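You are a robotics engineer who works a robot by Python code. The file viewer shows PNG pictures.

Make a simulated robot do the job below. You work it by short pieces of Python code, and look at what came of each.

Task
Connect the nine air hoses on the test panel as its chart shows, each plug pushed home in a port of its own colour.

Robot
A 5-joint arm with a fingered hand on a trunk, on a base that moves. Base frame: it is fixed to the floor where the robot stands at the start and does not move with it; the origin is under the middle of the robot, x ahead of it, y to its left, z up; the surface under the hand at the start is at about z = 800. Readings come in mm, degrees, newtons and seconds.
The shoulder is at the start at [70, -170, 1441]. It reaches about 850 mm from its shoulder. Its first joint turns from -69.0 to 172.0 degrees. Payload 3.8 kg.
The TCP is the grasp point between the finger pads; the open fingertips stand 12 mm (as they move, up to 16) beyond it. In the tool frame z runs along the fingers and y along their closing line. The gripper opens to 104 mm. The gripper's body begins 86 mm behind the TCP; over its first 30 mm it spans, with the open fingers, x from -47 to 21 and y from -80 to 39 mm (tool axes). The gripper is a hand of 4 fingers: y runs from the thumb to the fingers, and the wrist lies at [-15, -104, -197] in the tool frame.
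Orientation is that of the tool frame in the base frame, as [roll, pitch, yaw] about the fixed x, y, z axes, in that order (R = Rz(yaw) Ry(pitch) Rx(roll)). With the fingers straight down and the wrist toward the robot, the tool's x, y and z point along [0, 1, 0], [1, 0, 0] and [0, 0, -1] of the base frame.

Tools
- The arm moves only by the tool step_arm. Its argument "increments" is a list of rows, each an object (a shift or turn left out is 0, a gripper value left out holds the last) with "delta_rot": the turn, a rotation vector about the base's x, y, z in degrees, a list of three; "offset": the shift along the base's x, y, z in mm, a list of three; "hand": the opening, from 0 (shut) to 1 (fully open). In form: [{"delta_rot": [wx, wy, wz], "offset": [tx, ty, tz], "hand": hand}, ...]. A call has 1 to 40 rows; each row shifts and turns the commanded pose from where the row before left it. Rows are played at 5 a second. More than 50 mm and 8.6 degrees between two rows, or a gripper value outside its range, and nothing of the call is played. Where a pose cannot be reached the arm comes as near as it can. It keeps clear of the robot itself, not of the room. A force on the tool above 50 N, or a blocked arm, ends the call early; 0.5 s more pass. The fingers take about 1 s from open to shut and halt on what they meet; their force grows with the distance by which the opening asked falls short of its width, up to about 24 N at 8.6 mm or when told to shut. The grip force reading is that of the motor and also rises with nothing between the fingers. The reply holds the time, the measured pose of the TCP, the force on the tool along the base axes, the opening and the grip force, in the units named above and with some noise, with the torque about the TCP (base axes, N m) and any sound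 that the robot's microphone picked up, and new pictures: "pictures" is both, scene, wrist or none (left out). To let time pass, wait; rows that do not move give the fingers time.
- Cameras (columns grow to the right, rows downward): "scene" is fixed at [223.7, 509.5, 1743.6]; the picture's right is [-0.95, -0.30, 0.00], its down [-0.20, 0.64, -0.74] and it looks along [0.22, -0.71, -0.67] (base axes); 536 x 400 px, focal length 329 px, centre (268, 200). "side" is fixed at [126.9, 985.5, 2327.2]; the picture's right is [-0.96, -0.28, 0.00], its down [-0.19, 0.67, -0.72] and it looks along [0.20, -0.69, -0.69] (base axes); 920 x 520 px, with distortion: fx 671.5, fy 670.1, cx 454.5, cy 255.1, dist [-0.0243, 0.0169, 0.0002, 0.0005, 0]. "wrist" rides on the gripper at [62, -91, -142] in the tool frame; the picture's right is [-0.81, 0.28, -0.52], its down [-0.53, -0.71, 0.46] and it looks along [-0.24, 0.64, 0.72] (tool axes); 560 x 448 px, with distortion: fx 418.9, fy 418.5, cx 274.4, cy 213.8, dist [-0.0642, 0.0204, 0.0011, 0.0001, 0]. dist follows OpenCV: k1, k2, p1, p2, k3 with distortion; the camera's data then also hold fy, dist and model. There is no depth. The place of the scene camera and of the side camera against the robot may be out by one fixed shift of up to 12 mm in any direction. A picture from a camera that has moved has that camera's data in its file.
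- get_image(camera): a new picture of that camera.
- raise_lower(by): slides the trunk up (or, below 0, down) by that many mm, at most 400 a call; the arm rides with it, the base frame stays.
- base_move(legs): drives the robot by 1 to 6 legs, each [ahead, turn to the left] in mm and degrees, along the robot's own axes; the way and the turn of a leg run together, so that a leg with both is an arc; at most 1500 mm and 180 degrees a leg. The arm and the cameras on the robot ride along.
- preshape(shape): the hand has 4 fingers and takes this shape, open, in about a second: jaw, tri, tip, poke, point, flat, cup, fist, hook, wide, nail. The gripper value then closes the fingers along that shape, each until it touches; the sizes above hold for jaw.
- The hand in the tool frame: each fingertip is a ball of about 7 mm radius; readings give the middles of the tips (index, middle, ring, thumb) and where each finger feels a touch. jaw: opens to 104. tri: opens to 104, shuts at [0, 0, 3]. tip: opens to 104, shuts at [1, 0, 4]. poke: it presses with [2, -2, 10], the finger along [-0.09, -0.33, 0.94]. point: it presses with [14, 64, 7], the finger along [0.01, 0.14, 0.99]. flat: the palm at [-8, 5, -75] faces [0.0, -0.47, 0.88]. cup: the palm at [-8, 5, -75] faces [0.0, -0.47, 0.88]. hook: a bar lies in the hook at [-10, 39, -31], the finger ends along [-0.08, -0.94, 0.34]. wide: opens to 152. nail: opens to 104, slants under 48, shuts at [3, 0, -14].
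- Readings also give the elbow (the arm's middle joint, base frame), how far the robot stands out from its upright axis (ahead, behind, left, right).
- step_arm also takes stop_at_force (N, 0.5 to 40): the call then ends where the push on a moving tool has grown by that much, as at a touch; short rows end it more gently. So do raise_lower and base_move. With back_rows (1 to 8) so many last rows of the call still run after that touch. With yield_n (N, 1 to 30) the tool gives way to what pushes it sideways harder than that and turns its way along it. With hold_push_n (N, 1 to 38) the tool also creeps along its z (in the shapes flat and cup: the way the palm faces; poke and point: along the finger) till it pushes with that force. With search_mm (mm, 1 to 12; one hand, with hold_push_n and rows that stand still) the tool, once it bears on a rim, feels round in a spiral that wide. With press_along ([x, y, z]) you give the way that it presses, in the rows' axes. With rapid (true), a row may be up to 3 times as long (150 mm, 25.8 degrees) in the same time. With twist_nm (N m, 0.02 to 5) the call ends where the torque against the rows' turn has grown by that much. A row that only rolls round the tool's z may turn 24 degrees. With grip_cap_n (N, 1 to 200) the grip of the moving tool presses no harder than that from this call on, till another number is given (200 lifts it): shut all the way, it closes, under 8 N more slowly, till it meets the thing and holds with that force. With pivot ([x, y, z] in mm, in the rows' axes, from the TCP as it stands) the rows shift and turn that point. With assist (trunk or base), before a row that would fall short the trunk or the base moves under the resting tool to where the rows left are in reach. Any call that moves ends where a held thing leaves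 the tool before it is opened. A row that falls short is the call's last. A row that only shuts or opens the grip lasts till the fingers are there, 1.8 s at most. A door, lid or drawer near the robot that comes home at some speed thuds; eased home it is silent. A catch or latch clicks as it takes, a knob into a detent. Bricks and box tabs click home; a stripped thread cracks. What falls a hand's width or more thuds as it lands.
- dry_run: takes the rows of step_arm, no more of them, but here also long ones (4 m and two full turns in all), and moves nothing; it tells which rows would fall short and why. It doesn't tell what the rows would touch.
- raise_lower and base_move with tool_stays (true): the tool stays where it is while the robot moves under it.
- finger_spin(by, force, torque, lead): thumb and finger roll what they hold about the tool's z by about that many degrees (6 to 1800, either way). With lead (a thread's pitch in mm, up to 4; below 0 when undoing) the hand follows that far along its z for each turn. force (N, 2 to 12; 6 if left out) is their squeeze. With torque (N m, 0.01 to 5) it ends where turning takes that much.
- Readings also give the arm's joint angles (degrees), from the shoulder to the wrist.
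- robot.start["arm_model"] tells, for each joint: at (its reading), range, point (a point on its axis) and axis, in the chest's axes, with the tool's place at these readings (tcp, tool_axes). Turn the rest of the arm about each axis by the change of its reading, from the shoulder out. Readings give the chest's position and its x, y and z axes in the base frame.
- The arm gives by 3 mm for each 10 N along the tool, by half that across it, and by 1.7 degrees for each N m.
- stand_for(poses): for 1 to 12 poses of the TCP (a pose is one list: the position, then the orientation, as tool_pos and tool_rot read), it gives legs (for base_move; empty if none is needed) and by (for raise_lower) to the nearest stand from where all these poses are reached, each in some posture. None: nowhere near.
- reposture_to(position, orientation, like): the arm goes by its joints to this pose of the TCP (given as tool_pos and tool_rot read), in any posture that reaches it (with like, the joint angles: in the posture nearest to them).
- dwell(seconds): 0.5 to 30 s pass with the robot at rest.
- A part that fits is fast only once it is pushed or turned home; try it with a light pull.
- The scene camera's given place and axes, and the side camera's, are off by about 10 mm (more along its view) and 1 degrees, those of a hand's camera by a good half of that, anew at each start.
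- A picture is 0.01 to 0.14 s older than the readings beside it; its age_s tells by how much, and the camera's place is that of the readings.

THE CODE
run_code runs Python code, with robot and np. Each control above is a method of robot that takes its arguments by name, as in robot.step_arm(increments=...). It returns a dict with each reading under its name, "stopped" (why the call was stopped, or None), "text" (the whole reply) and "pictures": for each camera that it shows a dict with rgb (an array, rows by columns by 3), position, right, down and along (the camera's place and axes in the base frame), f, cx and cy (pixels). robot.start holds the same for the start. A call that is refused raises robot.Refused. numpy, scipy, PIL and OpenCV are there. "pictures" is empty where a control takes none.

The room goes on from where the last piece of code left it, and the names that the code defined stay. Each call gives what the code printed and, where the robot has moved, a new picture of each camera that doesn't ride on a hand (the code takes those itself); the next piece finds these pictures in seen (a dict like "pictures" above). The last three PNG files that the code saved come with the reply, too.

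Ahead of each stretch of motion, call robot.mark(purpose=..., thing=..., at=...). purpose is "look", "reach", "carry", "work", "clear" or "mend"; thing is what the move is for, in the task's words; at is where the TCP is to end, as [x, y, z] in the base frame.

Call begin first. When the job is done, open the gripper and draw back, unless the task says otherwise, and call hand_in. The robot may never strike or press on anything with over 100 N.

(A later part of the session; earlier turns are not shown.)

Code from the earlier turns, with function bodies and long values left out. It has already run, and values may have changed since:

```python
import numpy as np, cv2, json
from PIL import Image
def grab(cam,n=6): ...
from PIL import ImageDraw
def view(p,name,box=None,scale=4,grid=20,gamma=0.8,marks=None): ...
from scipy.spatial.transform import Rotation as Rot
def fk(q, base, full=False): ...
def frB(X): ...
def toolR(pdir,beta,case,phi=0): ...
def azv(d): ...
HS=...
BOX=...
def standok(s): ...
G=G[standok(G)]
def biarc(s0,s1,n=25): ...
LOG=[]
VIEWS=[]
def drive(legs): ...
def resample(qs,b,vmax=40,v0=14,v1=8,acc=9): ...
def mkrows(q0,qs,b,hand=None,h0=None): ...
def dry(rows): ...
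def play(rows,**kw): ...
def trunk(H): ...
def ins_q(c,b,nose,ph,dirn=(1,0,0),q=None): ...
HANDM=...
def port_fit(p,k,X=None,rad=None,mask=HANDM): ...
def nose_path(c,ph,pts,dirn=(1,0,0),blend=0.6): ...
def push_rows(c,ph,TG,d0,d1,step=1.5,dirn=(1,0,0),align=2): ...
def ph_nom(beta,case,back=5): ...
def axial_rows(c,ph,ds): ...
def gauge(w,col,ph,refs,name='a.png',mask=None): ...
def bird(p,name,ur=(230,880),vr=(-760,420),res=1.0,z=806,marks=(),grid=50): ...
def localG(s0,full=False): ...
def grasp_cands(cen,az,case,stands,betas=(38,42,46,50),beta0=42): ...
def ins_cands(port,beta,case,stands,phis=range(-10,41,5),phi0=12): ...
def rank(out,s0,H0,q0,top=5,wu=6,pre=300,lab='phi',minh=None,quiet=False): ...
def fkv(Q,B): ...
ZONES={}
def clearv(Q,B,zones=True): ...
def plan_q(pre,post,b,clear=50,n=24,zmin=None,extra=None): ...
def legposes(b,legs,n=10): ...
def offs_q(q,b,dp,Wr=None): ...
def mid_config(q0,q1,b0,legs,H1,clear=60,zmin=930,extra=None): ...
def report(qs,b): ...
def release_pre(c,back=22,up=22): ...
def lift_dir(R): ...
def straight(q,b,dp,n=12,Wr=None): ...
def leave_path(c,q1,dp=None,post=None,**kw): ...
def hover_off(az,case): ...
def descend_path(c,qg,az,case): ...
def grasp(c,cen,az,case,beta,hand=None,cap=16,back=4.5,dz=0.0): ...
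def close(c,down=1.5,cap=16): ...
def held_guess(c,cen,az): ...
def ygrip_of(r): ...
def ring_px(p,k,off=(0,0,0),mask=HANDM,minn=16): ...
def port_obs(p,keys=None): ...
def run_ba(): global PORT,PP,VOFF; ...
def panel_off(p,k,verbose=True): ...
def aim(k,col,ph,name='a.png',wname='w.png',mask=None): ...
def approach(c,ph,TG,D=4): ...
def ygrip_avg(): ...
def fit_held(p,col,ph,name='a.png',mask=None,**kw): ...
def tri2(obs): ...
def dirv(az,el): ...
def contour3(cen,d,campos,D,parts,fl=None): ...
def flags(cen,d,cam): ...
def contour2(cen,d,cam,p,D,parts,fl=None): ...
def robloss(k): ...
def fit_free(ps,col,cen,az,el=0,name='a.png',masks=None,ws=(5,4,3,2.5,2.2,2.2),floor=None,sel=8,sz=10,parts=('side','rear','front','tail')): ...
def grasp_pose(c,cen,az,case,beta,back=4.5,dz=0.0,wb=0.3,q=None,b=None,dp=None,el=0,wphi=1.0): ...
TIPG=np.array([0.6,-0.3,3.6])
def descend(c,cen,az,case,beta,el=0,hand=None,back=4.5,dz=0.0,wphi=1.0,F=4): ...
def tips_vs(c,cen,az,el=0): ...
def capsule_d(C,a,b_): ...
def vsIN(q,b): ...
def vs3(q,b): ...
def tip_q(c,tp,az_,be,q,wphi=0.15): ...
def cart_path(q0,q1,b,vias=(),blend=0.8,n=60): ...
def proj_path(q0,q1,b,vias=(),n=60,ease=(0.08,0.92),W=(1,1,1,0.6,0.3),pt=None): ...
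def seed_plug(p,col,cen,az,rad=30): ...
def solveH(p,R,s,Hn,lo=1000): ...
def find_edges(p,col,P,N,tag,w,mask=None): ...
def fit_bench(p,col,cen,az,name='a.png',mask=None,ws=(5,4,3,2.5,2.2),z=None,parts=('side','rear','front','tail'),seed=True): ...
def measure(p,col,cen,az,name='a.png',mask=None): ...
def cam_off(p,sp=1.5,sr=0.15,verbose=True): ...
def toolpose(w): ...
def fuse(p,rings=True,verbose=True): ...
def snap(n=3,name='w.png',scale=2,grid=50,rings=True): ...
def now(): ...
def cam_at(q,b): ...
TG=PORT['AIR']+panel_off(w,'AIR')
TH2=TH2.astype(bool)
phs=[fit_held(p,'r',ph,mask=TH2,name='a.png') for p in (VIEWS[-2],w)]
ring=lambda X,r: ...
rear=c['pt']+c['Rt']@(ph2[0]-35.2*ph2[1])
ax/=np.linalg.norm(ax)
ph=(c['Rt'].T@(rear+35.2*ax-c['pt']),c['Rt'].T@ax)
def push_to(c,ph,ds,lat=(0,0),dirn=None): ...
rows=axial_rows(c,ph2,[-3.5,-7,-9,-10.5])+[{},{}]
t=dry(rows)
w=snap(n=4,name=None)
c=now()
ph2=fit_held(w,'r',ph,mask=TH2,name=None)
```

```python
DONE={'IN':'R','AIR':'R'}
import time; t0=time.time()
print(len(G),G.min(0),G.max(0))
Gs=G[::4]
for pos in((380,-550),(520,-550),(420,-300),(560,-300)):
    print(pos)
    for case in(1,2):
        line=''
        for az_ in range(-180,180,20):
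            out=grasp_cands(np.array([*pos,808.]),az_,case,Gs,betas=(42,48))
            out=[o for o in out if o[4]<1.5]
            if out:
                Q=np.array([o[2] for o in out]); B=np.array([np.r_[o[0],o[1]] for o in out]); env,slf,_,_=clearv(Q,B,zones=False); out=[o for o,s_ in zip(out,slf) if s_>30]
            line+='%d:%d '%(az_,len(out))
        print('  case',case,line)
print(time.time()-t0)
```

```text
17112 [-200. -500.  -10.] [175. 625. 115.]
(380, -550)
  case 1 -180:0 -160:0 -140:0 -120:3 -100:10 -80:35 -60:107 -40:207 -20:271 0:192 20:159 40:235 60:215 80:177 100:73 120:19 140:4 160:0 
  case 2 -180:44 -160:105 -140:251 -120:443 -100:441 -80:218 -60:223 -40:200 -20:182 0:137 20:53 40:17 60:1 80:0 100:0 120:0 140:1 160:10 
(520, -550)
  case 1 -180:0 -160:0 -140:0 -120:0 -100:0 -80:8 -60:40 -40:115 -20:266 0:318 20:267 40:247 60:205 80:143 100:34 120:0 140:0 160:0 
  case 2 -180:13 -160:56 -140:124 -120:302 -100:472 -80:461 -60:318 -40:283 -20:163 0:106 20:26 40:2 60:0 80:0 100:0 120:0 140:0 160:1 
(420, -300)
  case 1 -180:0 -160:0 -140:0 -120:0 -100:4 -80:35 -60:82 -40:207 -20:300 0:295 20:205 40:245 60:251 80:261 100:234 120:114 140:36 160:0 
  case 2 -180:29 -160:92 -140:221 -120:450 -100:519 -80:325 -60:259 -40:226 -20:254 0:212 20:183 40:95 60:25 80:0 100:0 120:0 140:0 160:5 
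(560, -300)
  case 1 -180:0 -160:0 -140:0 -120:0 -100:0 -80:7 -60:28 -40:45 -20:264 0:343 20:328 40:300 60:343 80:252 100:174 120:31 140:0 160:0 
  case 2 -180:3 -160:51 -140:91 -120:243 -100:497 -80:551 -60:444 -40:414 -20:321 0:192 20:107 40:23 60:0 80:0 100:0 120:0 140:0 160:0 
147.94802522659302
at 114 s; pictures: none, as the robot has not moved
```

```python
for i,p in enumerate(VIEWS): print(i,p['r']['time_s'],toolpose(p)[0].round(),end=' | ')
idx=[i for i,p in enumerate(VIEWS) if 10<p['r']['time_s']<62]
idx=idx[::max(1,len(idx)//12)][:12]
im=Image.new('RGB',(4*336,3*269))
for k,i in enumerate(idx):
    t=Image.fromarray((255*(VIEWS[i]['rgb']/255.)**0.7).astype(np.uint8)).resize((336,269)); ImageDraw.Draw(t).text((3,3),'%d %s'%(i,toolpose(VIEWS[i])[0].round()),fill=(255,255,0)); im.paste(t,((k%4)*336,(k//4)*269))
im.save('a.png')
sd=grab('side',6); bird(sd,'b.png')
```

```text
0 0.9 [ 513. -307.  981.] | 1 5.4 [508. 105. 979.] | 2 8.2 [712.  35. 909.] | 3 9.6 [712.  34. 841.] | 4 12.6 [729.  53. 811.] | 5 13.3 [729.  53. 811.] | 6 13.8 [728.  53. 811.] | 7 15.0 [729.  51. 845.] | 8 17.8 [ 704. -224.  870.] | 9 19.8 [ 738. -223.  873.] | 10 23.6 [ 749. -223.  875.] | 11 26.1 [ 753. -222.  876.] | 12 28.1 [ 752. -222.  873.] | 13 32.2 [ 749. -224.  870.] | 14 34.4 [ 752. -223.  869.] | 15 35.7 [ 749. -224.  869.] | 16 42.9 [443. 219. 950.] | 17 50.3 [697.  28. 848.] | 18 53.9 [721.  65. 812.] | 19 55.4 [722.  66. 811.] | 20 58.9 [ 703. -227.  989.] | 21 58.9 [ 704. -227.  989.] | 22 62.0 [ 733. -227.  993.] | 23 64.5 [ 742. -226.  994.] | 24 64.5 [ 741. -227.  994.] | 25 66.9 [ 699. -265. 1005.] | 26 69.2 [ 701. -266.  860.] | 27 71.3 [ 724. -261.  840.] | 28 73.1 [ 696. -268.  841.] | 29 77.1 [ 741. -243.  830.] | 30 78.8 [ 744. -244.  816.] | 31 83.9 [ 669. -328.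  818.] | 32 83.9 [ 669. -328.  818.] | 33 89.3 [ 663. -341.  918.] | 34 96.5 [ 696. -350.  852.] | 35 98.6 [ 700. -357.  814.] | 36 100.1 [ 701. -357.  815.] | 37 105.5 [ 700. -228.  976.] | 38 105.5 [ 700. -228.  976.] | 39 107.6 [ 733. -224.  987.] | 40 110.1 [ 740. -225.  987.] | 41 112.4 [ 750. -223.  985.] | 42 113.8 [ 747. -223.  986.] |
at 114 s; pictures: a.png, b.png
```

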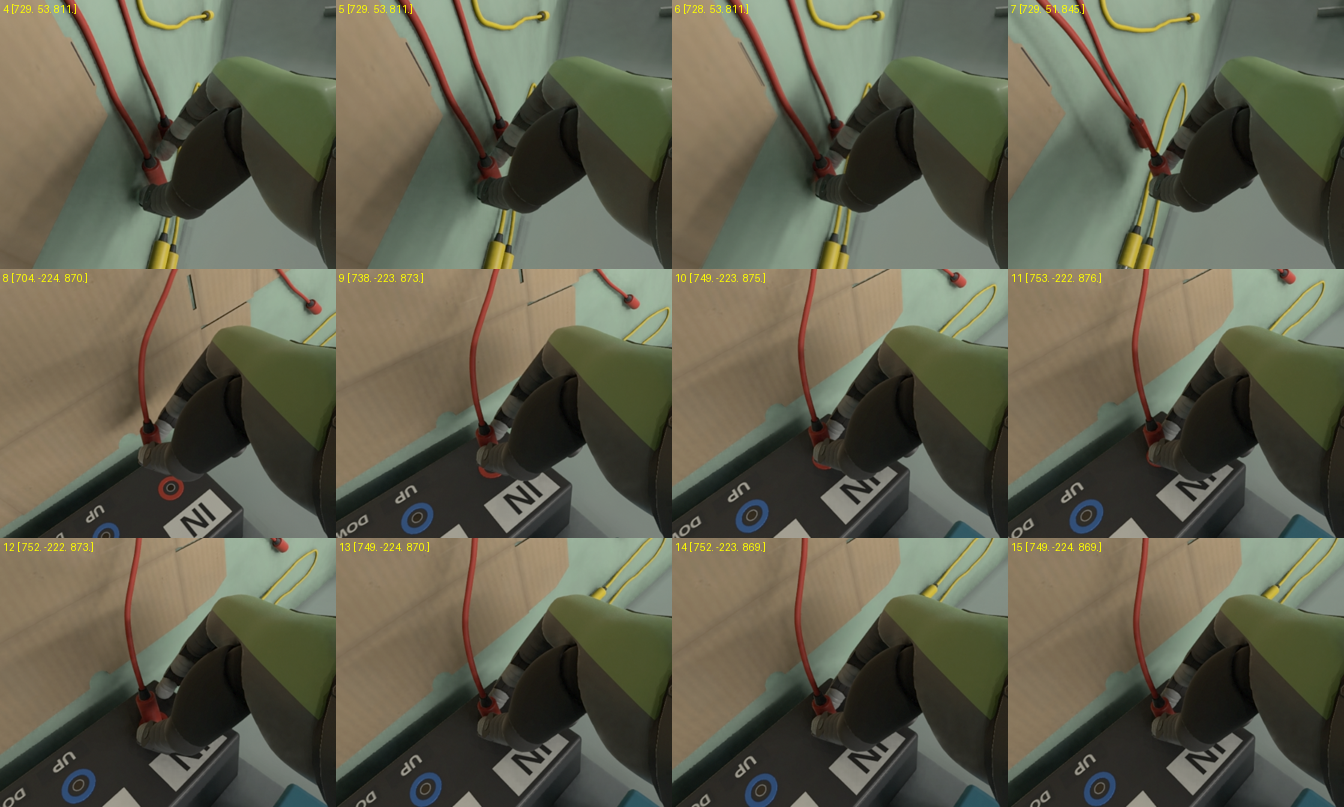

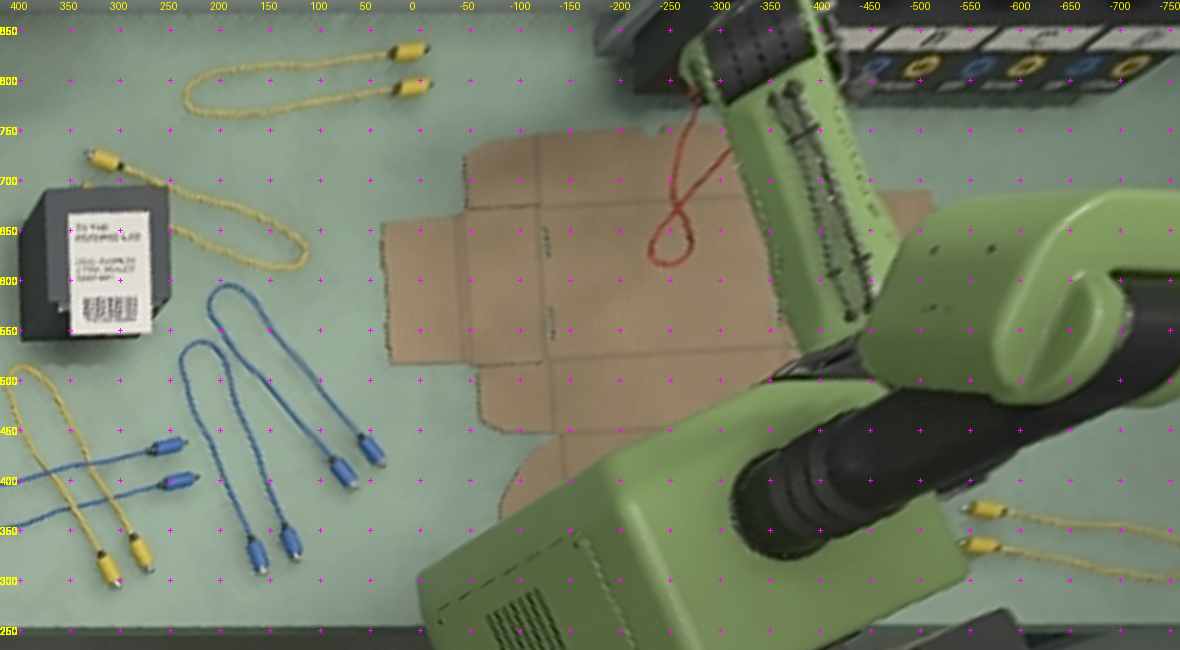

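```python
ZONES['red']=([615,-272,800],[768,-215,900]); ZONES['red2']=([670,-240,900],[768,-215,997])
def nullv(Q,B):
    Q=np.array(Q,float); p,R,_=fkv(Q,B); J=np.zeros((len(Q),6,5))
    for j in range(5):
        Q2=Q.copy(); Q2[:,j]+=0.05; p2,R2,_=fkv(Q2,B); J[:,:3,j]=(p2-p)/0.05; J[:,3:,j]=np.degrees(Rot.from_matrix(R2@R.transpose(0,2,1)).as_rotvec())/0.05
    n=np.linalg.svd(J)[0][:,:,5]; return n/np.linalg.norm(n[:,3:],axis=1)[:,None]
def clear3(Q,B):
    """clearances of hand (fixed things), hand (hose zones), arm, self"""
    Q=np.atleast_2d(Q); B=np.broadcast_to(np.atleast_2d(B),(len(Q),4)); p,R,P=fkv(Q,B); h=np.array(HS,float)
    C=p[:,None]+np.einsum('nij,kj->nki',R,h[:,:3]); ts=np.array([0.2,0.4,0.6,0.8,1.0])
    A=np.concatenate([P[:,3,None]+(P[:,2]-P[:,3])[:,None]*ts[None,:,None],P[:,2,None]+(P[:,1]-P[:,2])[:,None]*np.array([.3,.6])[None,:,None]],1); ra=np.r_[46+18*ts,60,60]
    def dist(C,rad,bx):
        bx=np.array(list(bx.values()),float); d=np.maximum(bx[:,0]-C[:,:,None],C[:,:,None]-bx[:,1]); return (np.linalg.norm(np.maximum(d,0),axis=-1)+np.minimum(d.max(-1),0)-rad[None,:,None]).min((1,2))
    return dist(C,h[:,3],BOX),dist(C,h[:,3],ZONES),dist(A,ra,{**BOX,**ZONES}),clearv(Q,B,False)[1]
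def nodes(out,case,kind,nmax=450,s0=None,wz=1.0):
    if not out: return None
    S=np.array([o[0] for o in out]); H=np.array([o[1] for o in out]); Q=np.array([o[2] for o in out]); x=np.array([o[3] for o in out]); cs=np.array([o[4] for o in out]); B=np.c_[S,H]
    hf,hz,ar,sf=clear3(Q,B); nv=nullv(Q,B)
    cs=cs+5*np.linalg.norm(nv[:,:3],axis=1)+np.maximum(0,14-hf)*0.1+wz*np.maximum(0,15-hz)*0.05+np.maximum(0,60-ar)*0.03+np.maximum(0,Q[:,1]-66)*0.05
    if kind=='ins': cs=cs+2*np.maximum(0,0.45-abs(nv[:,3]))
    cs=np.where((hf<5)|(ar<35)|(sf<30),np.inf,cs)
    best={}
    for j in np.argsort(cs):
        if np.isfinite(cs[j]): best.setdefault(tuple(S[j].round(1)),j)
    j=np.array(list(best.values()),int)
    if not len(j): return None
    return dict(S=S[j],H=H[j],Q=Q[j],x=x[j],cs=cs[j],case=np.full(len(j),case),kind=kind,hf=hf[j],hz=hz[j],nv=nv[j])
def cat(ns):
    ns=[n for n in ns if n is not None]
    return {k:(np.concatenate([n[k] for n in ns]) if k!='kind' else ns[0][k]) for k in ns[0]}
def gnodes(cen,az,stands,cases=(1,2)): return cat([nodes(grasp_cands(np.array(cen,float),az,cs,stands,betas=(38,42,45,48)),cs,'grasp') for cs in cases])
def inodes(port,stands,cases=(1,2),be=44,phis=range(-10,96,7)): return cat([nodes(ins_cands(port,be,cs,stands,phis=phis,phi0=40),cs,'ins') for cs in cases])
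def chain(s0,H0,q0,stages,case0=None,keep=260,show=True):
    prev=dict(S=np.array([s0]),H=np.array([H0]),Q=np.array([q0]),case=np.array([case0 or 0])); tot=np.zeros(1); back=[]
    for st in stages:
        ii=np.argsort(tot)[:keep]; best=np.full(len(st['S']),np.inf); arg=np.zeros(len(best),int); LG=np.zeros((len(best),4))
        for i in ii:
            if not np.isfinite(tot[i]): continue
            cb,lg=biarc(prev['S'][i],st['S'],8); same=abs(st['S']-prev['S'][i]).max(1)<1e-6; cb=np.where(same,0,cb+0.9); lg[same]=0
            t=tot[i]+cb+abs(st['H']-prev['H'][i])/400+abs(st['Q']-prev['Q'][i]).max(1)/130
            if st['kind']=='ins' and prev['case'][i]: t=np.where(st['case']==prev['case'][i],t,np.inf)
            u=t<best; best[u]=t[u]; arg[u]=i; LG[u]=lg[u]
        tot=best+st['cs']; back.append((arg,LG)); prev=st
    j=int(np.argmin(tot)); res=[]; T=tot[j]
    for st,(arg,LG) in zip(stages[::-1],back[::-1]): res.append({**{k:st[k][j] for k in st if k!='kind'},'kind':st['kind'],'legs':LG[j]}); j=arg[j]
    res=res[::-1]
    if show:
        print('total',T.round(2))
        for x in res: print(' ',x['kind'],'case',x['case'],x['S'].round(),x['H'],x['Q'].round(),'x',x['x'],'cost',x['cs'].round(2),'cl',x['hf'].round(),x['hz'].round(),'null',x['nv'].round(2),'legs',x['legs'].round())
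    return res
t0=time.time(); s0=c['b'][:3]; ST=np.r_[[s0],G[(G[:,1]<150)][::3]]; print(len(ST))
nB4=gnodes((437,-548,808),-47,ST); nDb=inodes('Db',ST); nY4=gnodes((335,-558,807),80,ST,(1,)); nDy=inodes('Dy',ST,(1,)); print(time.time()-t0,[len(n['S']) for n in(nB4,nDb,nY4,nDy)])
res=chain(s0,c['b'][3],c['q'],[nB4,nDb,nY4,nDy]); print(time.time()-t0)
```

```text
3225
24.936169385910034 [830, 2147, 446, 956]
total 12.99
  grasp case 1 [  25. -500.   75.] 1476.0 [  -8.   17.   52. -101. -138.] x 42 cost 0.64 cl 21.0 187.0 null [-0.03  0.05 -0.06 -0.57 -0.47  0.67] legs [ -51.   75. -589.  -25.]
  ins case 1 [  25. -500.   75.] 1444.0 [ -44.   51.   55.   -8. -124.] x 53 cost 1.0 cl 34.0 315.0 null [-0.1  -0.03  0.05  0.34 -0.93  0.14] legs [0. 0. 0. 0.]
  grasp case 1 [  75. -450.   30.] 1428.0 [-47.  16.  81.  24.  74.] x 42 cost 0.39 cl 19.0 398.0 null [ 0.    0.04 -0.07  0.4   0.39  0.83] legs [ 12. -22.  60. -23.]
  ins case 1 [  75. -450.   30.] 1428.0 [ -0.  31.  73. -49. 154.] x 32 cost 0.99 cl 34.0 329.0 null [ 0.02 -0.06  0.05  0.68  0.62  0.39] legs [0. 0. 0. 0.]
36.24254846572876
at 114 s; pictures: none, as the robot has not moved
```

```python
print(np.min([r_['stands out'] for r_ in LOG if 'stands out' in r_],0))
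Hs=np.arange(1120,1465,8.)
ST=np.r_[[s0],G[(G[:,1]<150)&(G[:,1]>-480)][::2]]; print(len(ST)); t0=time.time()
nB4=gnodes((437,-548,808),-47,ST); nDb=inodes('Db',ST); nY4=gnodes((335,-558,807),80,ST,(1,)); nDy=inodes('Dy',ST,(1,))
nB4f=gnodes((462,-522,808),-55,ST); n3b=inodes('3b',ST); nY4f=gnodes((420,-570,807),180,ST,(2,)); n3y=inodes('3y',ST,(2,)); print(time.time()-t0)
res=chain(s0,c['b'][3],c['q'],[nB4,nDb,nY4,nDy,nB4f,n3b,nY4f,n3y],keep=200); print(time.time()-t0)
def sub(n,m): return {k:(n[k][m] if k!='kind' else n[k]) for k in n}
res2=chain(s0,c['b'][3],c['q'],[sub(nB4,nB4['case']==2),nDb,nY4,nDy],keep=200)
```

```text
[272. 272. 309. 404.]
4651
55.62336730957031
total 27.35
  grasp case 2 [-175. -300.   10.] 1340.0 [  3.  17.  81. -28. -42.] x 42 cost 0.32 cl 21.0 273.0 null [ 0.02 -0.06  0.02  0.54  0.35  0.76] legs [-349.   75. -189.  -90.]
  ins case 2 [  75. -250.   20.] 1412.0 [  12.   29.   59.  -44. -107.] x 67 cost 0.79 cl 35.0 213.0 null [ 0.    0.07 -0.04 -0.8  -0.39 -0.46] legs [188.   0.  67.  10.]
  grasp case 1 [  75. -250.   20.] 1404.0 [-50.  38.  70.  36.  86.] x 48 cost 2.82 cl 24.0 396.0 null [ 0.04 -0.01 -0.16  0.53  0.4   0.75] legs [0. 0. 0. 0.]
  ins case 1 [ 175. -250.  -10.] 1388.0 [ 15.  13.  72. -48. 106.] x 25 cost 0.63 cl 34.0 309.0 null [-0.02 -0.07  0.02  0.76 -0.05  0.64] legs [ 17. -15.  84. -15.]
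  grasp case 2 [ 175. -250.  -10.] 1356.0 [-37.   5. 111. -16. -57.] x 42 cost 0.12 cl 21.0 228.0 null [ 0.02  0.02 -0.01  0.53  0.01  0.85] legs [0. 0. 0. 0.]
  ins case 2 [   0. -350.   35.] 1372.0 [ 14.  39.  81. -76. -99.] x 74 cost 1.08 cl 35.0 210.0 null [-0.03 -0.09  0.05  0.79  0.42  0.44] legs [ -14.   38. -189.    8.]
  grasp case 2 [   0. -350.   35.] 1428.0 [  13.   25.   43. -107.   93.] x 48 cost 1.64 cl 23.0 172.0 null [ 0.08  0.04 -0.08 -0.81  0.35  0.47] legs [0. 0. 0. 0.]
  ins case 2 [   0. -350.   35.] 1444.0 [ 14.  40.  82. -77. -99.] x 74 cost 1.09 cl 35.0 233.0 null [-0.03 -0.09  0.05  0.79  0.42  0.45] legs [0. 0. 0. 0.]
78.39049029350281
total 14.61
  grasp case 2 [-200. -350.  -10.] 1316.0 [ 20. -10.  67. -32. -70.] x 45 cost 0.45 cl 22.0 273.0 null [-0.01 -0.07 -0.01  0.58 -0.2   0.79] legs [-520.   75.  -80. -110.]
  ins case 2 [  25. -375.   -5.] 1316.0 [  41.   -4.   50.  -56. -125.] x 46 cost 0.47 cl 35.0 228.0 null [ 0.   -0.07 -0.    0.81 -0.04  0.58] legs [121.   5. 105.   0.]
  grasp case 1 [ -25. -400.   30.] 1436.0 [-40.  27.  78.  16.  82.] x 48 cost 0.7 cl 24.0 396.0 null [ 0.05  0.02 -0.08  0.34  0.56  0.75] legs [-11.  35. -45.   0.]
  ins case 1 [ -25. -400.   30.] 1388.0 [ 19.  34.  49. -45. 140.] x 25 cost 0.85 cl 34.0 309.0 null [-0.02 -0.06  0.06  0.77  0.44  0.46] legs [0. 0. 0. 0.]
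at 114 s; pictures: none, as the robot has not moved
```

```python
def wallok(S):
    a=np.radians(S[...,2]); return S[...,1]-(272*abs(np.sin(a))+309*abs(np.cos(a)))>-800
standok0=standok
def standok(s): s=np.asarray(s); return standok0(s)&wallok(s)
G=G[standok(G)]
f_=lambda n:sub(n,wallok(n['S']))
nB4,nDb,nY4,nDy,nB4f,n3b,nY4f,n3y=[f_(n) for n in(nB4,nDb,nY4,nDy,nB4f,n3b,nY4f,n3y)]
for cs in(1,2):
    res=chain(s0,c['b'][3],c['q'],[sub(nB4,nB4['case']==cs),nDb,nY4,nDy,nB4f,n3b],keep=250)
```

```text
total 20.49
  grasp case 1 [ -25. -350.   60.] 1404.0 [ -21.   28.   76. -106. -149.] x 42 cost 1.59 cl 21.0 187.0 null [-0.03  0.06 -0.08 -0.74 -0.4   0.54] legs [ -49.   75. -451.  -40.]
  ins case 1 [ -25. -350.   30.] 1396.0 [ 20.  34.  46. -42. 140.] x 25 cost 0.91 cl 34.0 268.0 null [-0.02 -0.06  0.06  0.77  0.43  0.46] legs [ -0. -25.  -0.  -5.]
  grasp case 1 [ -25. -350.   30.] 1444.0 [-39.  31.  69.  25.  86.] x 48 cost 1.28 cl 24.0 396.0 null [ 0.05  0.01 -0.1   0.37  0.54  0.75] legs [0. 0. 0. 0.]
  ins case 1 [ 175. -250.  -10.] 1388.0 [ 15.  13.  72. -48. 106.] x 25 cost 0.63 cl 34.0 309.0 null [-0.02 -0.07  0.02  0.76 -0.05  0.64] legs [186.   0.  40. -40.]
  grasp case 2 [ 175. -250.  -10.] 1356.0 [-37.   5. 111. -16. -57.] x 42 cost 0.12 cl 21.0 228.0 null [ 0.02  0.02 -0.01  0.53  0.01  0.85] legs [0. 0. 0. 0.]
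  ins case 2 [ 175. -250.    0.] 1436.0 [   9.   12.   96.  -70. -124.] x 60 cost 0.78 cl 35.0 222.0 null [-0.01 -0.09  0.02  0.81  0.06  0.59] legs [-0.  0.  0. 10.]
total 20.08
  grasp case 2 [-175. -300.   10.] 1340.0 [  3.  17.  81. -28. -42.] x 42 cost 0.32 cl 21.0 273.0 null [ 0.02 -0.06  0.02  0.54  0.35  0.76] legs [-349.   75. -189.  -90.]
  ins case 2 [  50. -250.   20.] 1412.0 [  19.   28.   50.  -40. -110.] x 67 cost 0.79 cl 35.0 212.0 null [-0.01 -0.06  0.04  0.81  0.33  0.49] legs [114.   0. 117.  10.]
  grasp case 1 [  50. -250.   20.] 1396.0 [-49.  41.  72.  33.  89.] x 48 cost 3.02 cl 24.0 396.0 null [ 0.05 -0.   -0.17  0.51  0.43  0.75] legs [0. 0. 0. 0.]
  ins case 1 [  50. -250.   20.] 1404.0 [ 14.  36.  49. -36. 132.] x 18 cost 0.75 cl 34.0 289.0 null [-0.01 -0.06  0.05  0.79  0.42  0.45] legs [0. 0. 0. 0.]
  grasp case 2 [ -50. -275.   10.] 1196.0 [-10.  27. 125. -66. -22.] x 48 cost 0.65 cl 24.0 230.0 null [ 0.03 -0.08  0.04  0.59  0.52  0.61] legs [-32.  -5. -72.  -5.]
  ins case 2 [ -50. -275.   10.] 1132.0 [  63.   18.   62.  -90. -130.] x 60 cost 0.73 cl 35.0 221.0 null [-0.05 -0.07 -0.01  0.75 -0.18  0.64] legs [0. 0. 0. 0.]
at 114 s; pictures: none, as the robot has not moved
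```

```python
cenB=np.array([437,-548,807.5]); azB=-47
for s in([-25,-350,60],[-25,-380,65],[0,-400,65],[0,-420,70],[-25,-400,60]):
    print(s,standok(np.array(s)))
    for a_ in(-52,-47,-42):
        line=''
        for be in(42,46):
            R=toolR(azv(a_),be,1); p=cenB-4*azv(a_)+[0,0,1.5]-R@TIPG
            o=solveH(p,R,np.array(s,float),1400)
            line+=' | be%d '%be+(' H%d %s'%(o[0][0],o[0][1].round()) if o else 'none')
        print('   ',a_,line)
```

```text
[-25, -350, 60] True
    -52  | be42  H1440 [ -13.   25.   59.  -99. -148.] | be46  H1479 [  -7.   24.   45.  -88. -151.]
    -47  | be42  H1406 [ -20.   27.   74. -105. -149.] | be46  H1448 [ -16.   25.   62.  -96. -152.]
    -42  | be42  H1371 [ -27.   30.   87. -110. -150.] | be46  H1414 [ -23.   27.   77. -102. -153.]
[-25, -380, 65] True
    -52  | be42  H1477 [  -6.   23.   41.  -89. -146.] | be46 none
    -47  | be42  H1445 [ -15.   24.   60.  -98. -146.] | be46  H1484 [  -9.   23.   46.  -88. -150.]
    -42  | be42  H1407 [ -23.   27.   76. -105. -147.] | be46  H1451 [ -18.   25.   64.  -96. -151.]
[0, -400, 65] True
    -52  | be42  H1464 [ -10.   21.   53.  -97. -143.] | be46 none
    -47  | be42  H1419 [ -19.   23.   73. -107. -144.] | be46  H1466 [ -14.   21.   59.  -96. -147.]
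    -42  | be42  H1374 [ -27.   26.   89. -114. -146.] | be46  H1422 [ -23.   24.   77. -105. -149.]
[0, -420, 70] True
    -52  | be42 none | be46 none
    -47  | be42  H1472 [ -12.   20.   53.  -95. -142.] | be46 none
    -42  | be42  H1427 [ -22.   22.   73. -105. -143.] | be46  H1473 [ -16.   21.   59.  -94. -146.]
[-25, -400, 60] True
    -52  | be42  H1398 [ -13.   25.   72. -112. -148.] | be46  H1444 [  -8.   23.   59. -102. -150.]
    -47  | be42 none | be46  H1405 [ -16.   25.   76. -109. -152.]
    -42  | be42 none | be46  H1367 [ -22.   28.   89. -115. -154.]
at 114 s; pictures: none, as the robot has not moved
```

```python
def get_legs(s0,s1):
    cb,lg=biarc(np.array(s0[:3],float),np.array([s1],float),50); lg=lg[0]; legs=[(lg[0],lg[1]),(lg[2],lg[3])]; legs=[l for l in legs if abs(l[0])>1 or abs(l[1])>0.2]
    if len(legs)==2 and abs(legs[0][0])<1.5 and abs(legs[1][0])<1.5: legs=[(0,legs[0][1]+legs[1][1])]
    return legs
def hover_q(cen,az,case,be,s,Hn,off=None):
    R=toolR(azv(az),be,case); p=np.array(cen)-4.5*azv(az)+[0,0,1.5]-R@TIPG; H,qg,_=solveH(p,R,np.array(s,float),Hn)[0]; b1=np.r_[s[:3],H]
    return H,qg,offs_q(qg,b1,hover_off(az,case) if off is None else off)
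SA=np.array([-25,-350,60.]); legs=get_legs(c['b'],SA); print(legs)
H1,qg,qh=hover_q(cenB,azB,1,43,SA,1400); print(H1,qg.round(),qh.round(),fk(qh,np.r_[SA,H1])[0].round())
s=straight(c['q'],c['b'],lift_dir(c['Rt'])*24+[-16,0,0]); print(lift_dir(c['Rt']).round(2))
qm=mid_config(s[-1],qh,c['b'],legs,H1)
path=leave_path(c,qm,clear=45); qs=resample(path,c['b'],v0=8); report(qs,c['b'])
b1=np.r_[SA,H1]; p2=plan_q([qm],[qh],b1); report(resample(p2,b1),b1)
```

```text
[(np.float64(-63.992115294072256), np.float64(76.0)), (np.float64(-438.2252156538229), np.float64(-40.66890551816213))]
1416.0 [ -19.   27.   72. -103. -150.] [ -23.   25.   86. -114. -148.] [ 402. -509.  846.]
[-1.   -0.06  0.05]
mid [ -21.   41.  131. -107. -120.] clear 60.0 173.0 hand [ 539. -148.  947.] [425. 458. 947.] [ 513. -305.  947.]
rows 12 env [-26 -25 -24  -4  30  60  69  75  69  71  81  87] self 173.0
  path [[739, -223, 988], [724, -224, 988], [702, -223, 989], [686, -198, 992], [675, -165, 996], [656, -136, 995], [628, -133, 982], [601, -144, 968], [576, -155, 957], [556, -160, 950], [543, -154, 947], [539, -148, 947]] [ 539. -148.  947.]
rows 14 env [155 150 147 151 133 107  83  61  45  34  28  26  25  24] self 153.0
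  path [[512, -311, 1038], [502, -341, 1006], [479, -387, 953], [455, -436, 903], [434, -484, 866], [416, -505, 850], [405, -509, 846]] [ 402. -509.  846.]
at 114 s; pictures: none, as the robot has not moved
```

```python
def lift_dir(R,case): return -(R@np.array([1 if case==2 else -1,0,1.])/1.414)
def leave_path(c,q1,case,dp=None,post=None,**kw):
    dp=lift_dir(c['Rt'],case)*24+[-12,0,0] if dp is None else np.array(dp,float)
    s=straight(c['q'],c['b'],dp); t=s[-1]-s[0]
    return np.r_[s,plan_q([s[-1],s[-1]+1.0*t],post or [q1],c['b'],**kw)]
H1,qg,qh=hover_q(cenB,azB,1,44.5,SA,1400); print(H1,qg.round(),qh.round())
s=straight(c['q'],c['b'],lift_dir(c['Rt'],2)*24+[-12,0,0]); qm=mid_config(s[-1],qh,c['b'],legs,H1)
path=leave_path(c,qm,2,clear=45); qs=resample(path,c['b'],v0=7); report(qs,c['b'])
rows=[{'hand':0.26}]+mkrows(c['q'],qs,c['b']); t=dry(rows); assert t.startswith('every'),t
robot.mark(purpose='clear',thing='red hose',at=list(frB(fk(qm,c['b'])[0])))
r=play(rows); w=snap(name='w.png'); c=now()
sd=grab('side',6); view(sd,'a.png',(400,180,540,300),7)
```

```text
1432.0 [ -18.   26.   67. -100. -151.] [ -22.   24.   83. -111. -149.]
mid [ -14.   38.  127. -107. -126.] clear 60.0 178.0 hand [ 573. -131.  948.] [417. 495. 948.] [ 530. -271.  948.]
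rows 10 env [-24 -12   4  16  26  43  67  75  80  83] self 178.0
  path [[743, -218, 988], [737, -206, 988], [724, -190, 987], [699, -178, 979], [670, -168, 970], [640, -156, 962], [613, -145, 956], [593, -137, 952], [580, -132, 950], [573, -131, 948]] [ 573. -131.  948.]
t 117.3 stopped: None | p [ 571.3 -129.1  948.2] q [ -14.2   37.6  127.3 -107.1 -126. ] b [  73.3  126.1   24.6 1317.5] | F [-0.3 -0.3  0.2] w 26.2 g 0.0 | fk err [ 0.8  0.8 -0.3] [0.1 0.1 0.1]
    {"joints allow a turn about the tool's z of": [0.0, 0.0]}
rings ['IN', 'Ab', 'Ay'] [ 0.13 -0.52  0.03 -0.02 -0.02 -0.03] max res 0.2
at 117 s; pictures: scene, side, w.png, a.png
```

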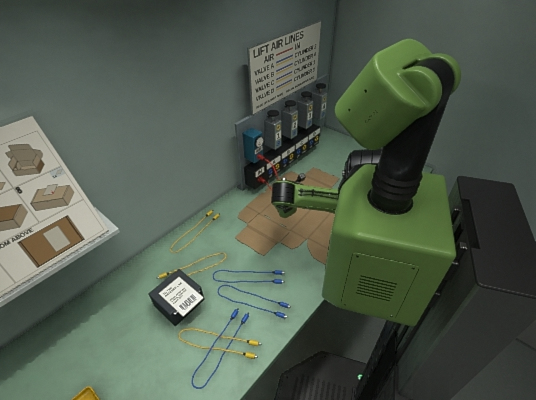

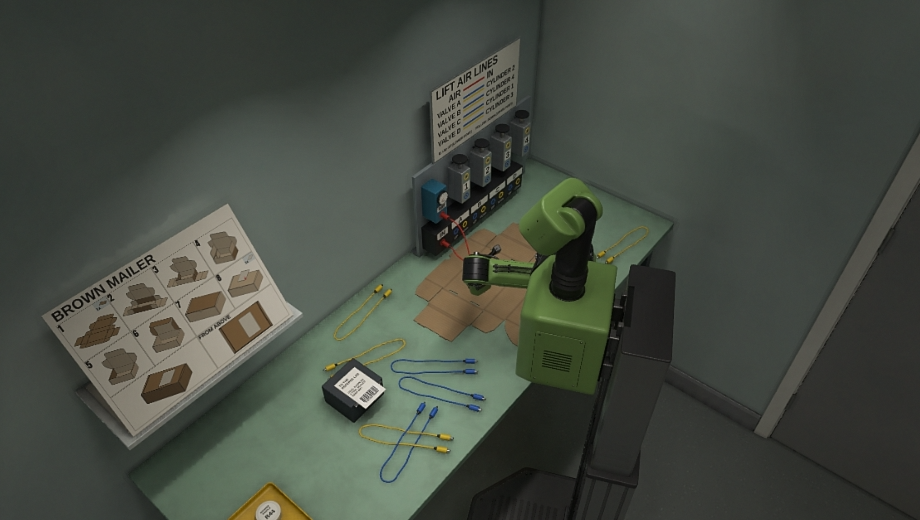

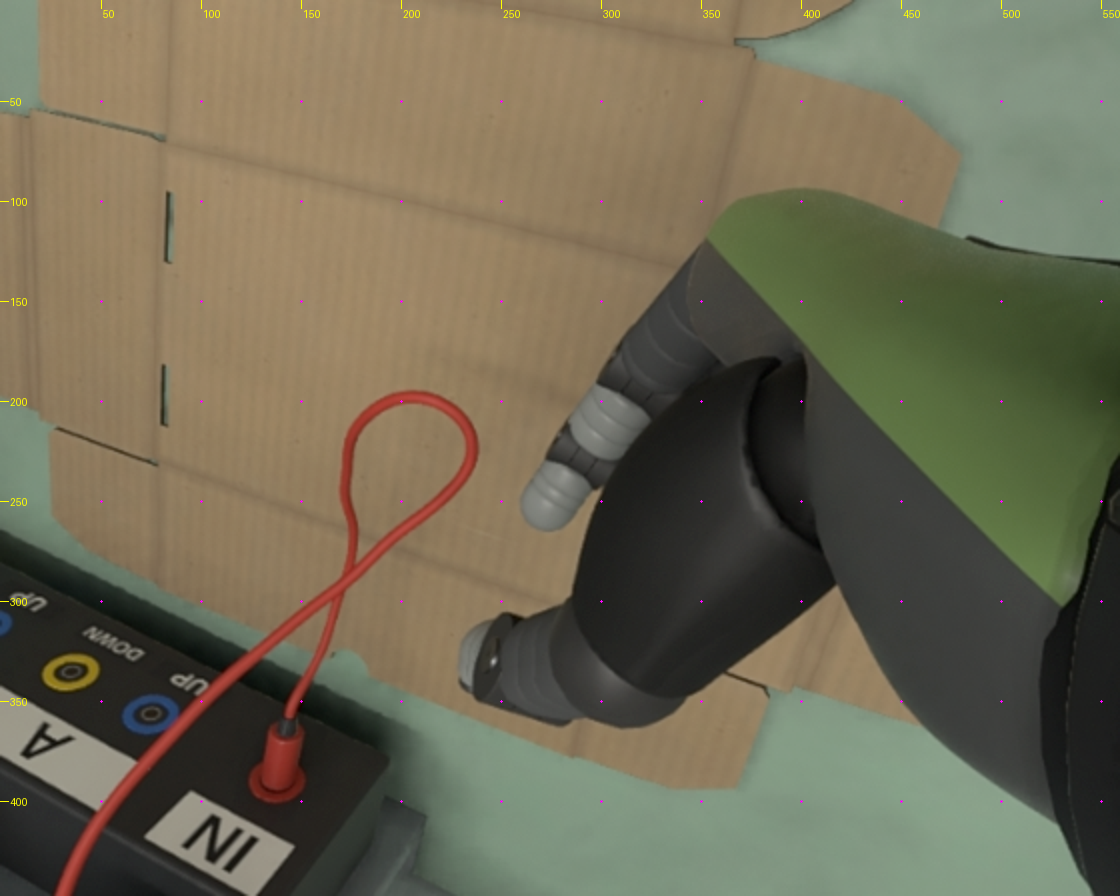

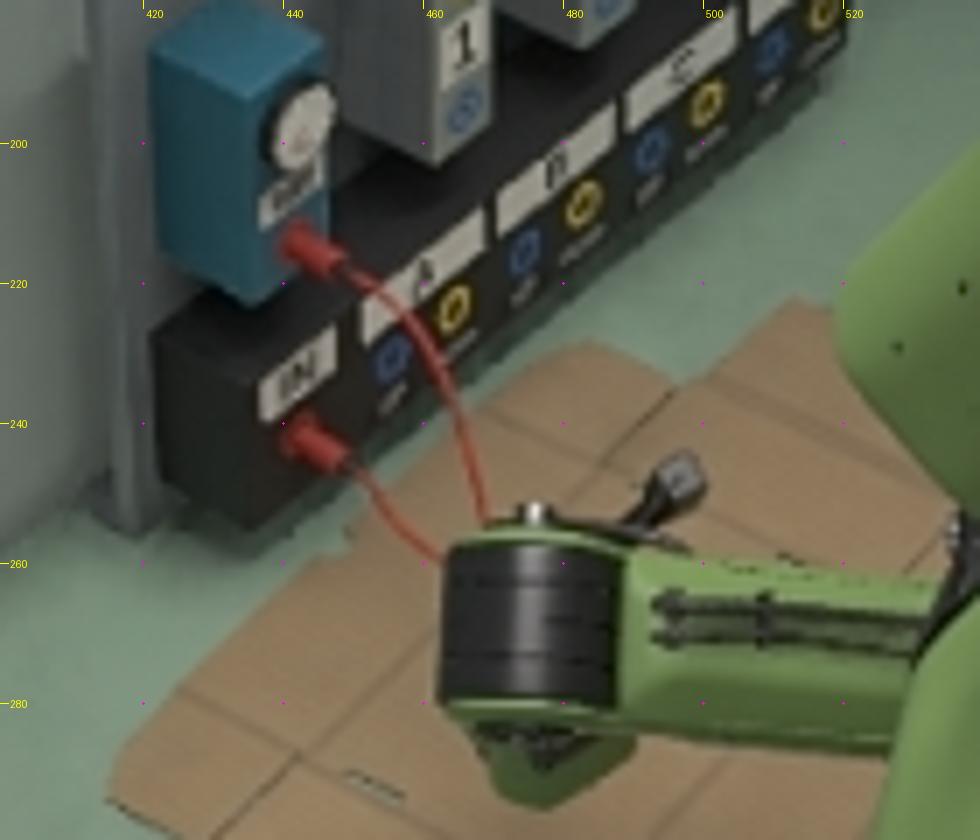

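```python
robot.mark(purpose='reach',thing='plug of the blue hose at the right',at=list(frB(cenB)))
trunk(H1); c=now(); legs=get_legs(c['b'],SA); print(legs)
Bs=legposes(c['b'],legs); print(clearv(np.tile(c['q'],(len(Bs),1)),Bs)[0].round(), standok(Bs[:,:3]).all())
r=drive(legs); w=snap(name='w.png'); c=now()
sd=grab('side',6); bird(sd,'b.png',vr=(-860,320))
```

```text
t 119.2 stopped: None | p [ 571.1 -130.9 1062. ] q [ -14.3   37.7  127.3 -107.1 -125.9] b [  73.5  125.7   24.6 1432.3] | F [ 0.4 -0.4 -0.4] w 26.2 g 0.1 | fk err [ 0.7  0.1 -1.3] [ 0.2 -0.2  0.2]
[(np.float64(-90.96624544935275), np.float64(78.0)), (np.float64(-414.5000982455596), np.float64(-42.64026353222132))]
[122. 164. 230. 230. 193. 149. 137. 171. 189. 222. 222. 191. 181. 178. 206. 239. 229. 161. 124. 135.] True
t 125.8 stopped: None | p [ 531.8 -271.6 1061.9] q [ -14.2   37.6  127.4 -107.2 -126. ] b [ -22.5 -350.2   59.9 1432. ] | F [-0.4  0.2  0.9] w 26.2 g 0.1 | fk err [ 0.9  0.3 -1.5] [ 0.  0. -0.]
rings ['IN', 'AIR', 'Ab', 'Ay', 'Bb', 'By', 'Cb', 'Cy', '1b'] [ 0.45 -0.36 -0.22  0.04  0.01 -0.07] max res 0.4
at 126 s; pictures: scene, side, w.png, b.png
```

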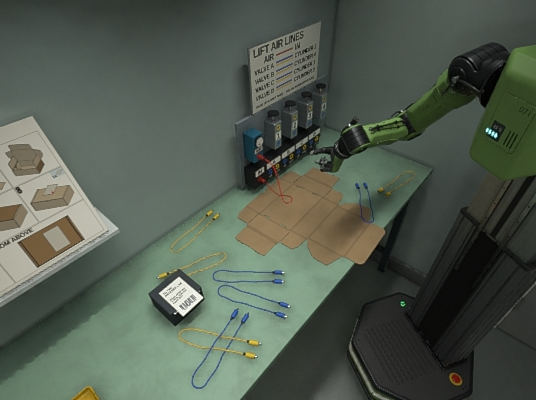

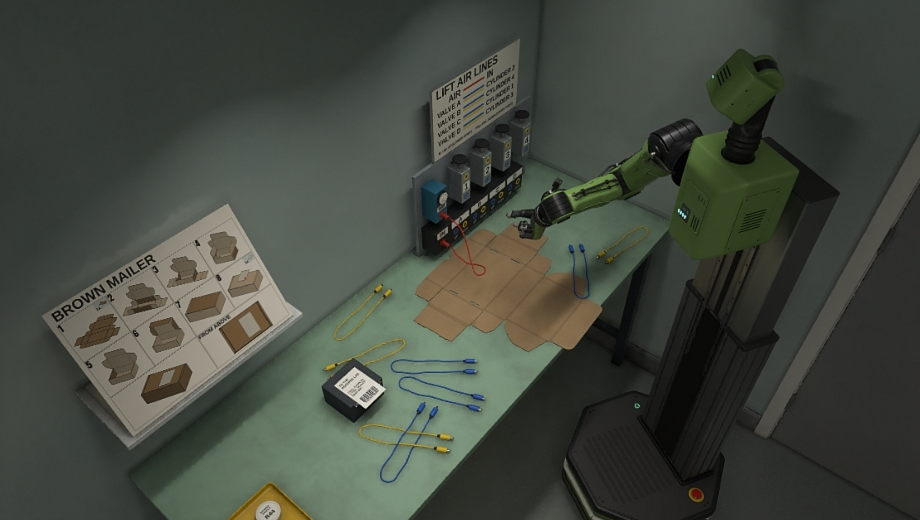

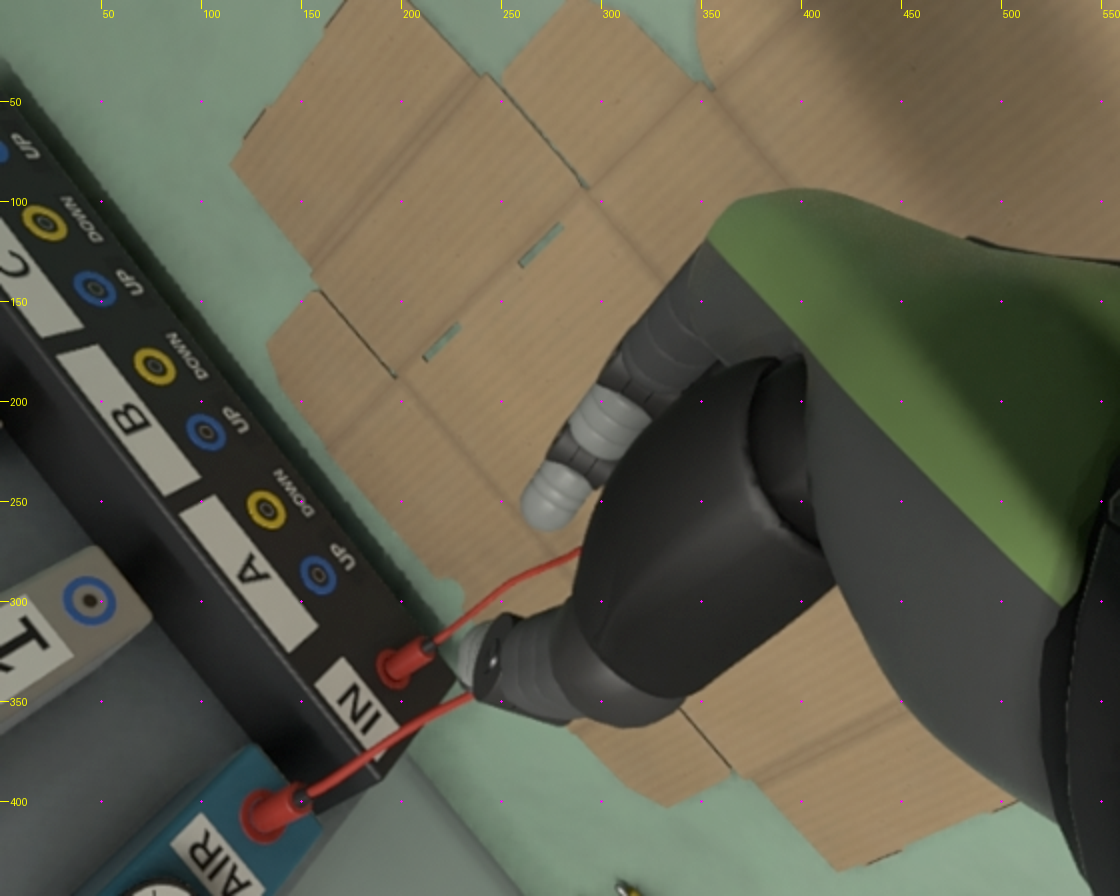

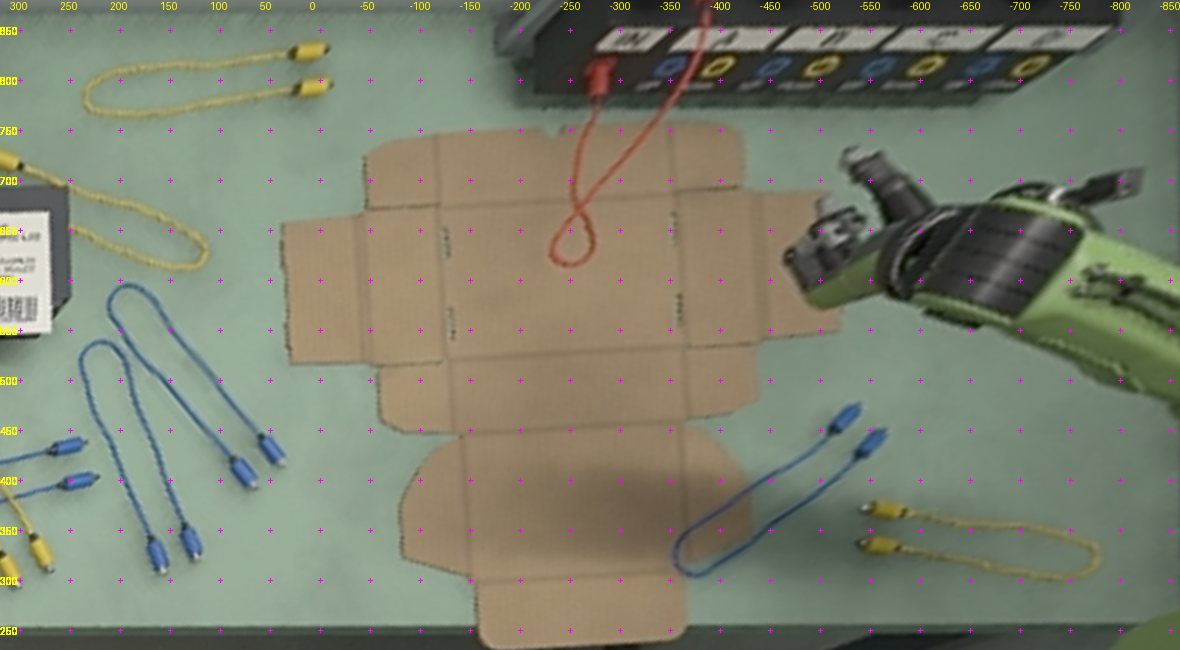

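```python
def go_hover(c,cen,az,case,be,qseed,hand=0.24,h0=None,clear=45,off=None,pre=None,thing='',do=True):
    qg,info=grasp_pose(c,np.array(cen,float),az,case,be,dz=1.5,q=qseed,wb=0.1); qh=offs_q(qg,c['b'],hover_off(az,case) if off is None else off); qh2=offs_q(qh,c['b'],-azv(az)*(10 if case==1 else 0)+[0,0,25])
    print(info,'qg',qg.round(),'qh',qh.round())
    path=plan_q([c['q']],[qh2,qh],c['b'],clear=clear) if pre is None else np.r_[pre,plan_q([pre[-1],2*pre[-1]-pre[0]],[qh2,qh],c['b'],clear=clear)]
    qs=resample(path,c['b'],v0=14 if pre is None else 7); report(qs,c['b']); rows=mkrows(c['q'],qs,c['b'],hand,h0)
    return rows,info
def run(rows,**kw):
    t=dry(rows); assert t.startswith('every'),t
    return play(rows,**kw)
cenB=np.array([461,-526,807.]); azB=-47
for be in(42,44,46): print(be,[(o[0],o[1].round()) for o in solveH(cenB-4.5*azv(azB)+[0,0,1.5]-toolR(azv(azB),be,1)@TIPG,toolR(azv(azB),be,1),c['b'],1432)[:1]])
rows,info=go_hover(c,cenB,azB,1,44,qg)
```

```text
42 [(np.float64(1391.0), array([ -17.,   28.,   75., -109., -151.]))]
44 [(np.float64(1413.0), array([ -15.,   27.,   69., -104., -152.]))]
46 [(np.float64(1434.0), array([ -13.,   26.,   63.,  -99., -154.]))]
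{'e': 0.0, 'beta': 45.7, 'phi': -0.0, 'yaw': -0.0} qg [ -13.   26.   64. -100. -153.] qh [ -17.   25.   80. -112. -151.]
rows 15 env [133 134 134 124 127 114  89  71  57  47  39  34  30  28  26] self 154.0
  path [[530, -278, 1057], [522, -308, 1021], [505, -353, 961], [490, -409, 910], [476, -453, 878], [453, -477, 860], [432, -484, 852], [424, -488, 848]] [ 424. -488.  848.]
at 126 s; pictures: none, as the robot has not moved
```

```python
r=run(rows); w=snap(name='w.png'); c=now(); cen,az=measure(w,'b',cenB,azB,mask=HANDM)
x=fit_free([w],'b',cen,az,0,name=None,masks=[HANDM],sel=1,sz=3)
```

```text
t 129.2 stopped: None | p [ 423.9 -488.5  846.6] q [ -17.1   24.9   79.7 -112.3 -151.3] b [ -23.7 -350.    59.9 1431.1] | F [-0.4 -0.3  0.5] w 24.1 g 0.0 | fk err [ 0.  -0.1 -0.9] [ 0.  0. -0.]
    {"joints allow a turn about the tool's z of": [0.0, 0.0]}
bench fit [ 459.  -520.9  -43.1   -0.2] n 85 rms 0.55 {'front': 0.13, 'tside': -0.14, 'tbase': -0.67, 'side': -0.13, 'rear': 0.15}
free fit [ 459.  -520.5  807.5  -42.9    0.5   -0.2] n [84] rms 0.49
at 129 s; pictures: scene, side, w.png, a.png
```

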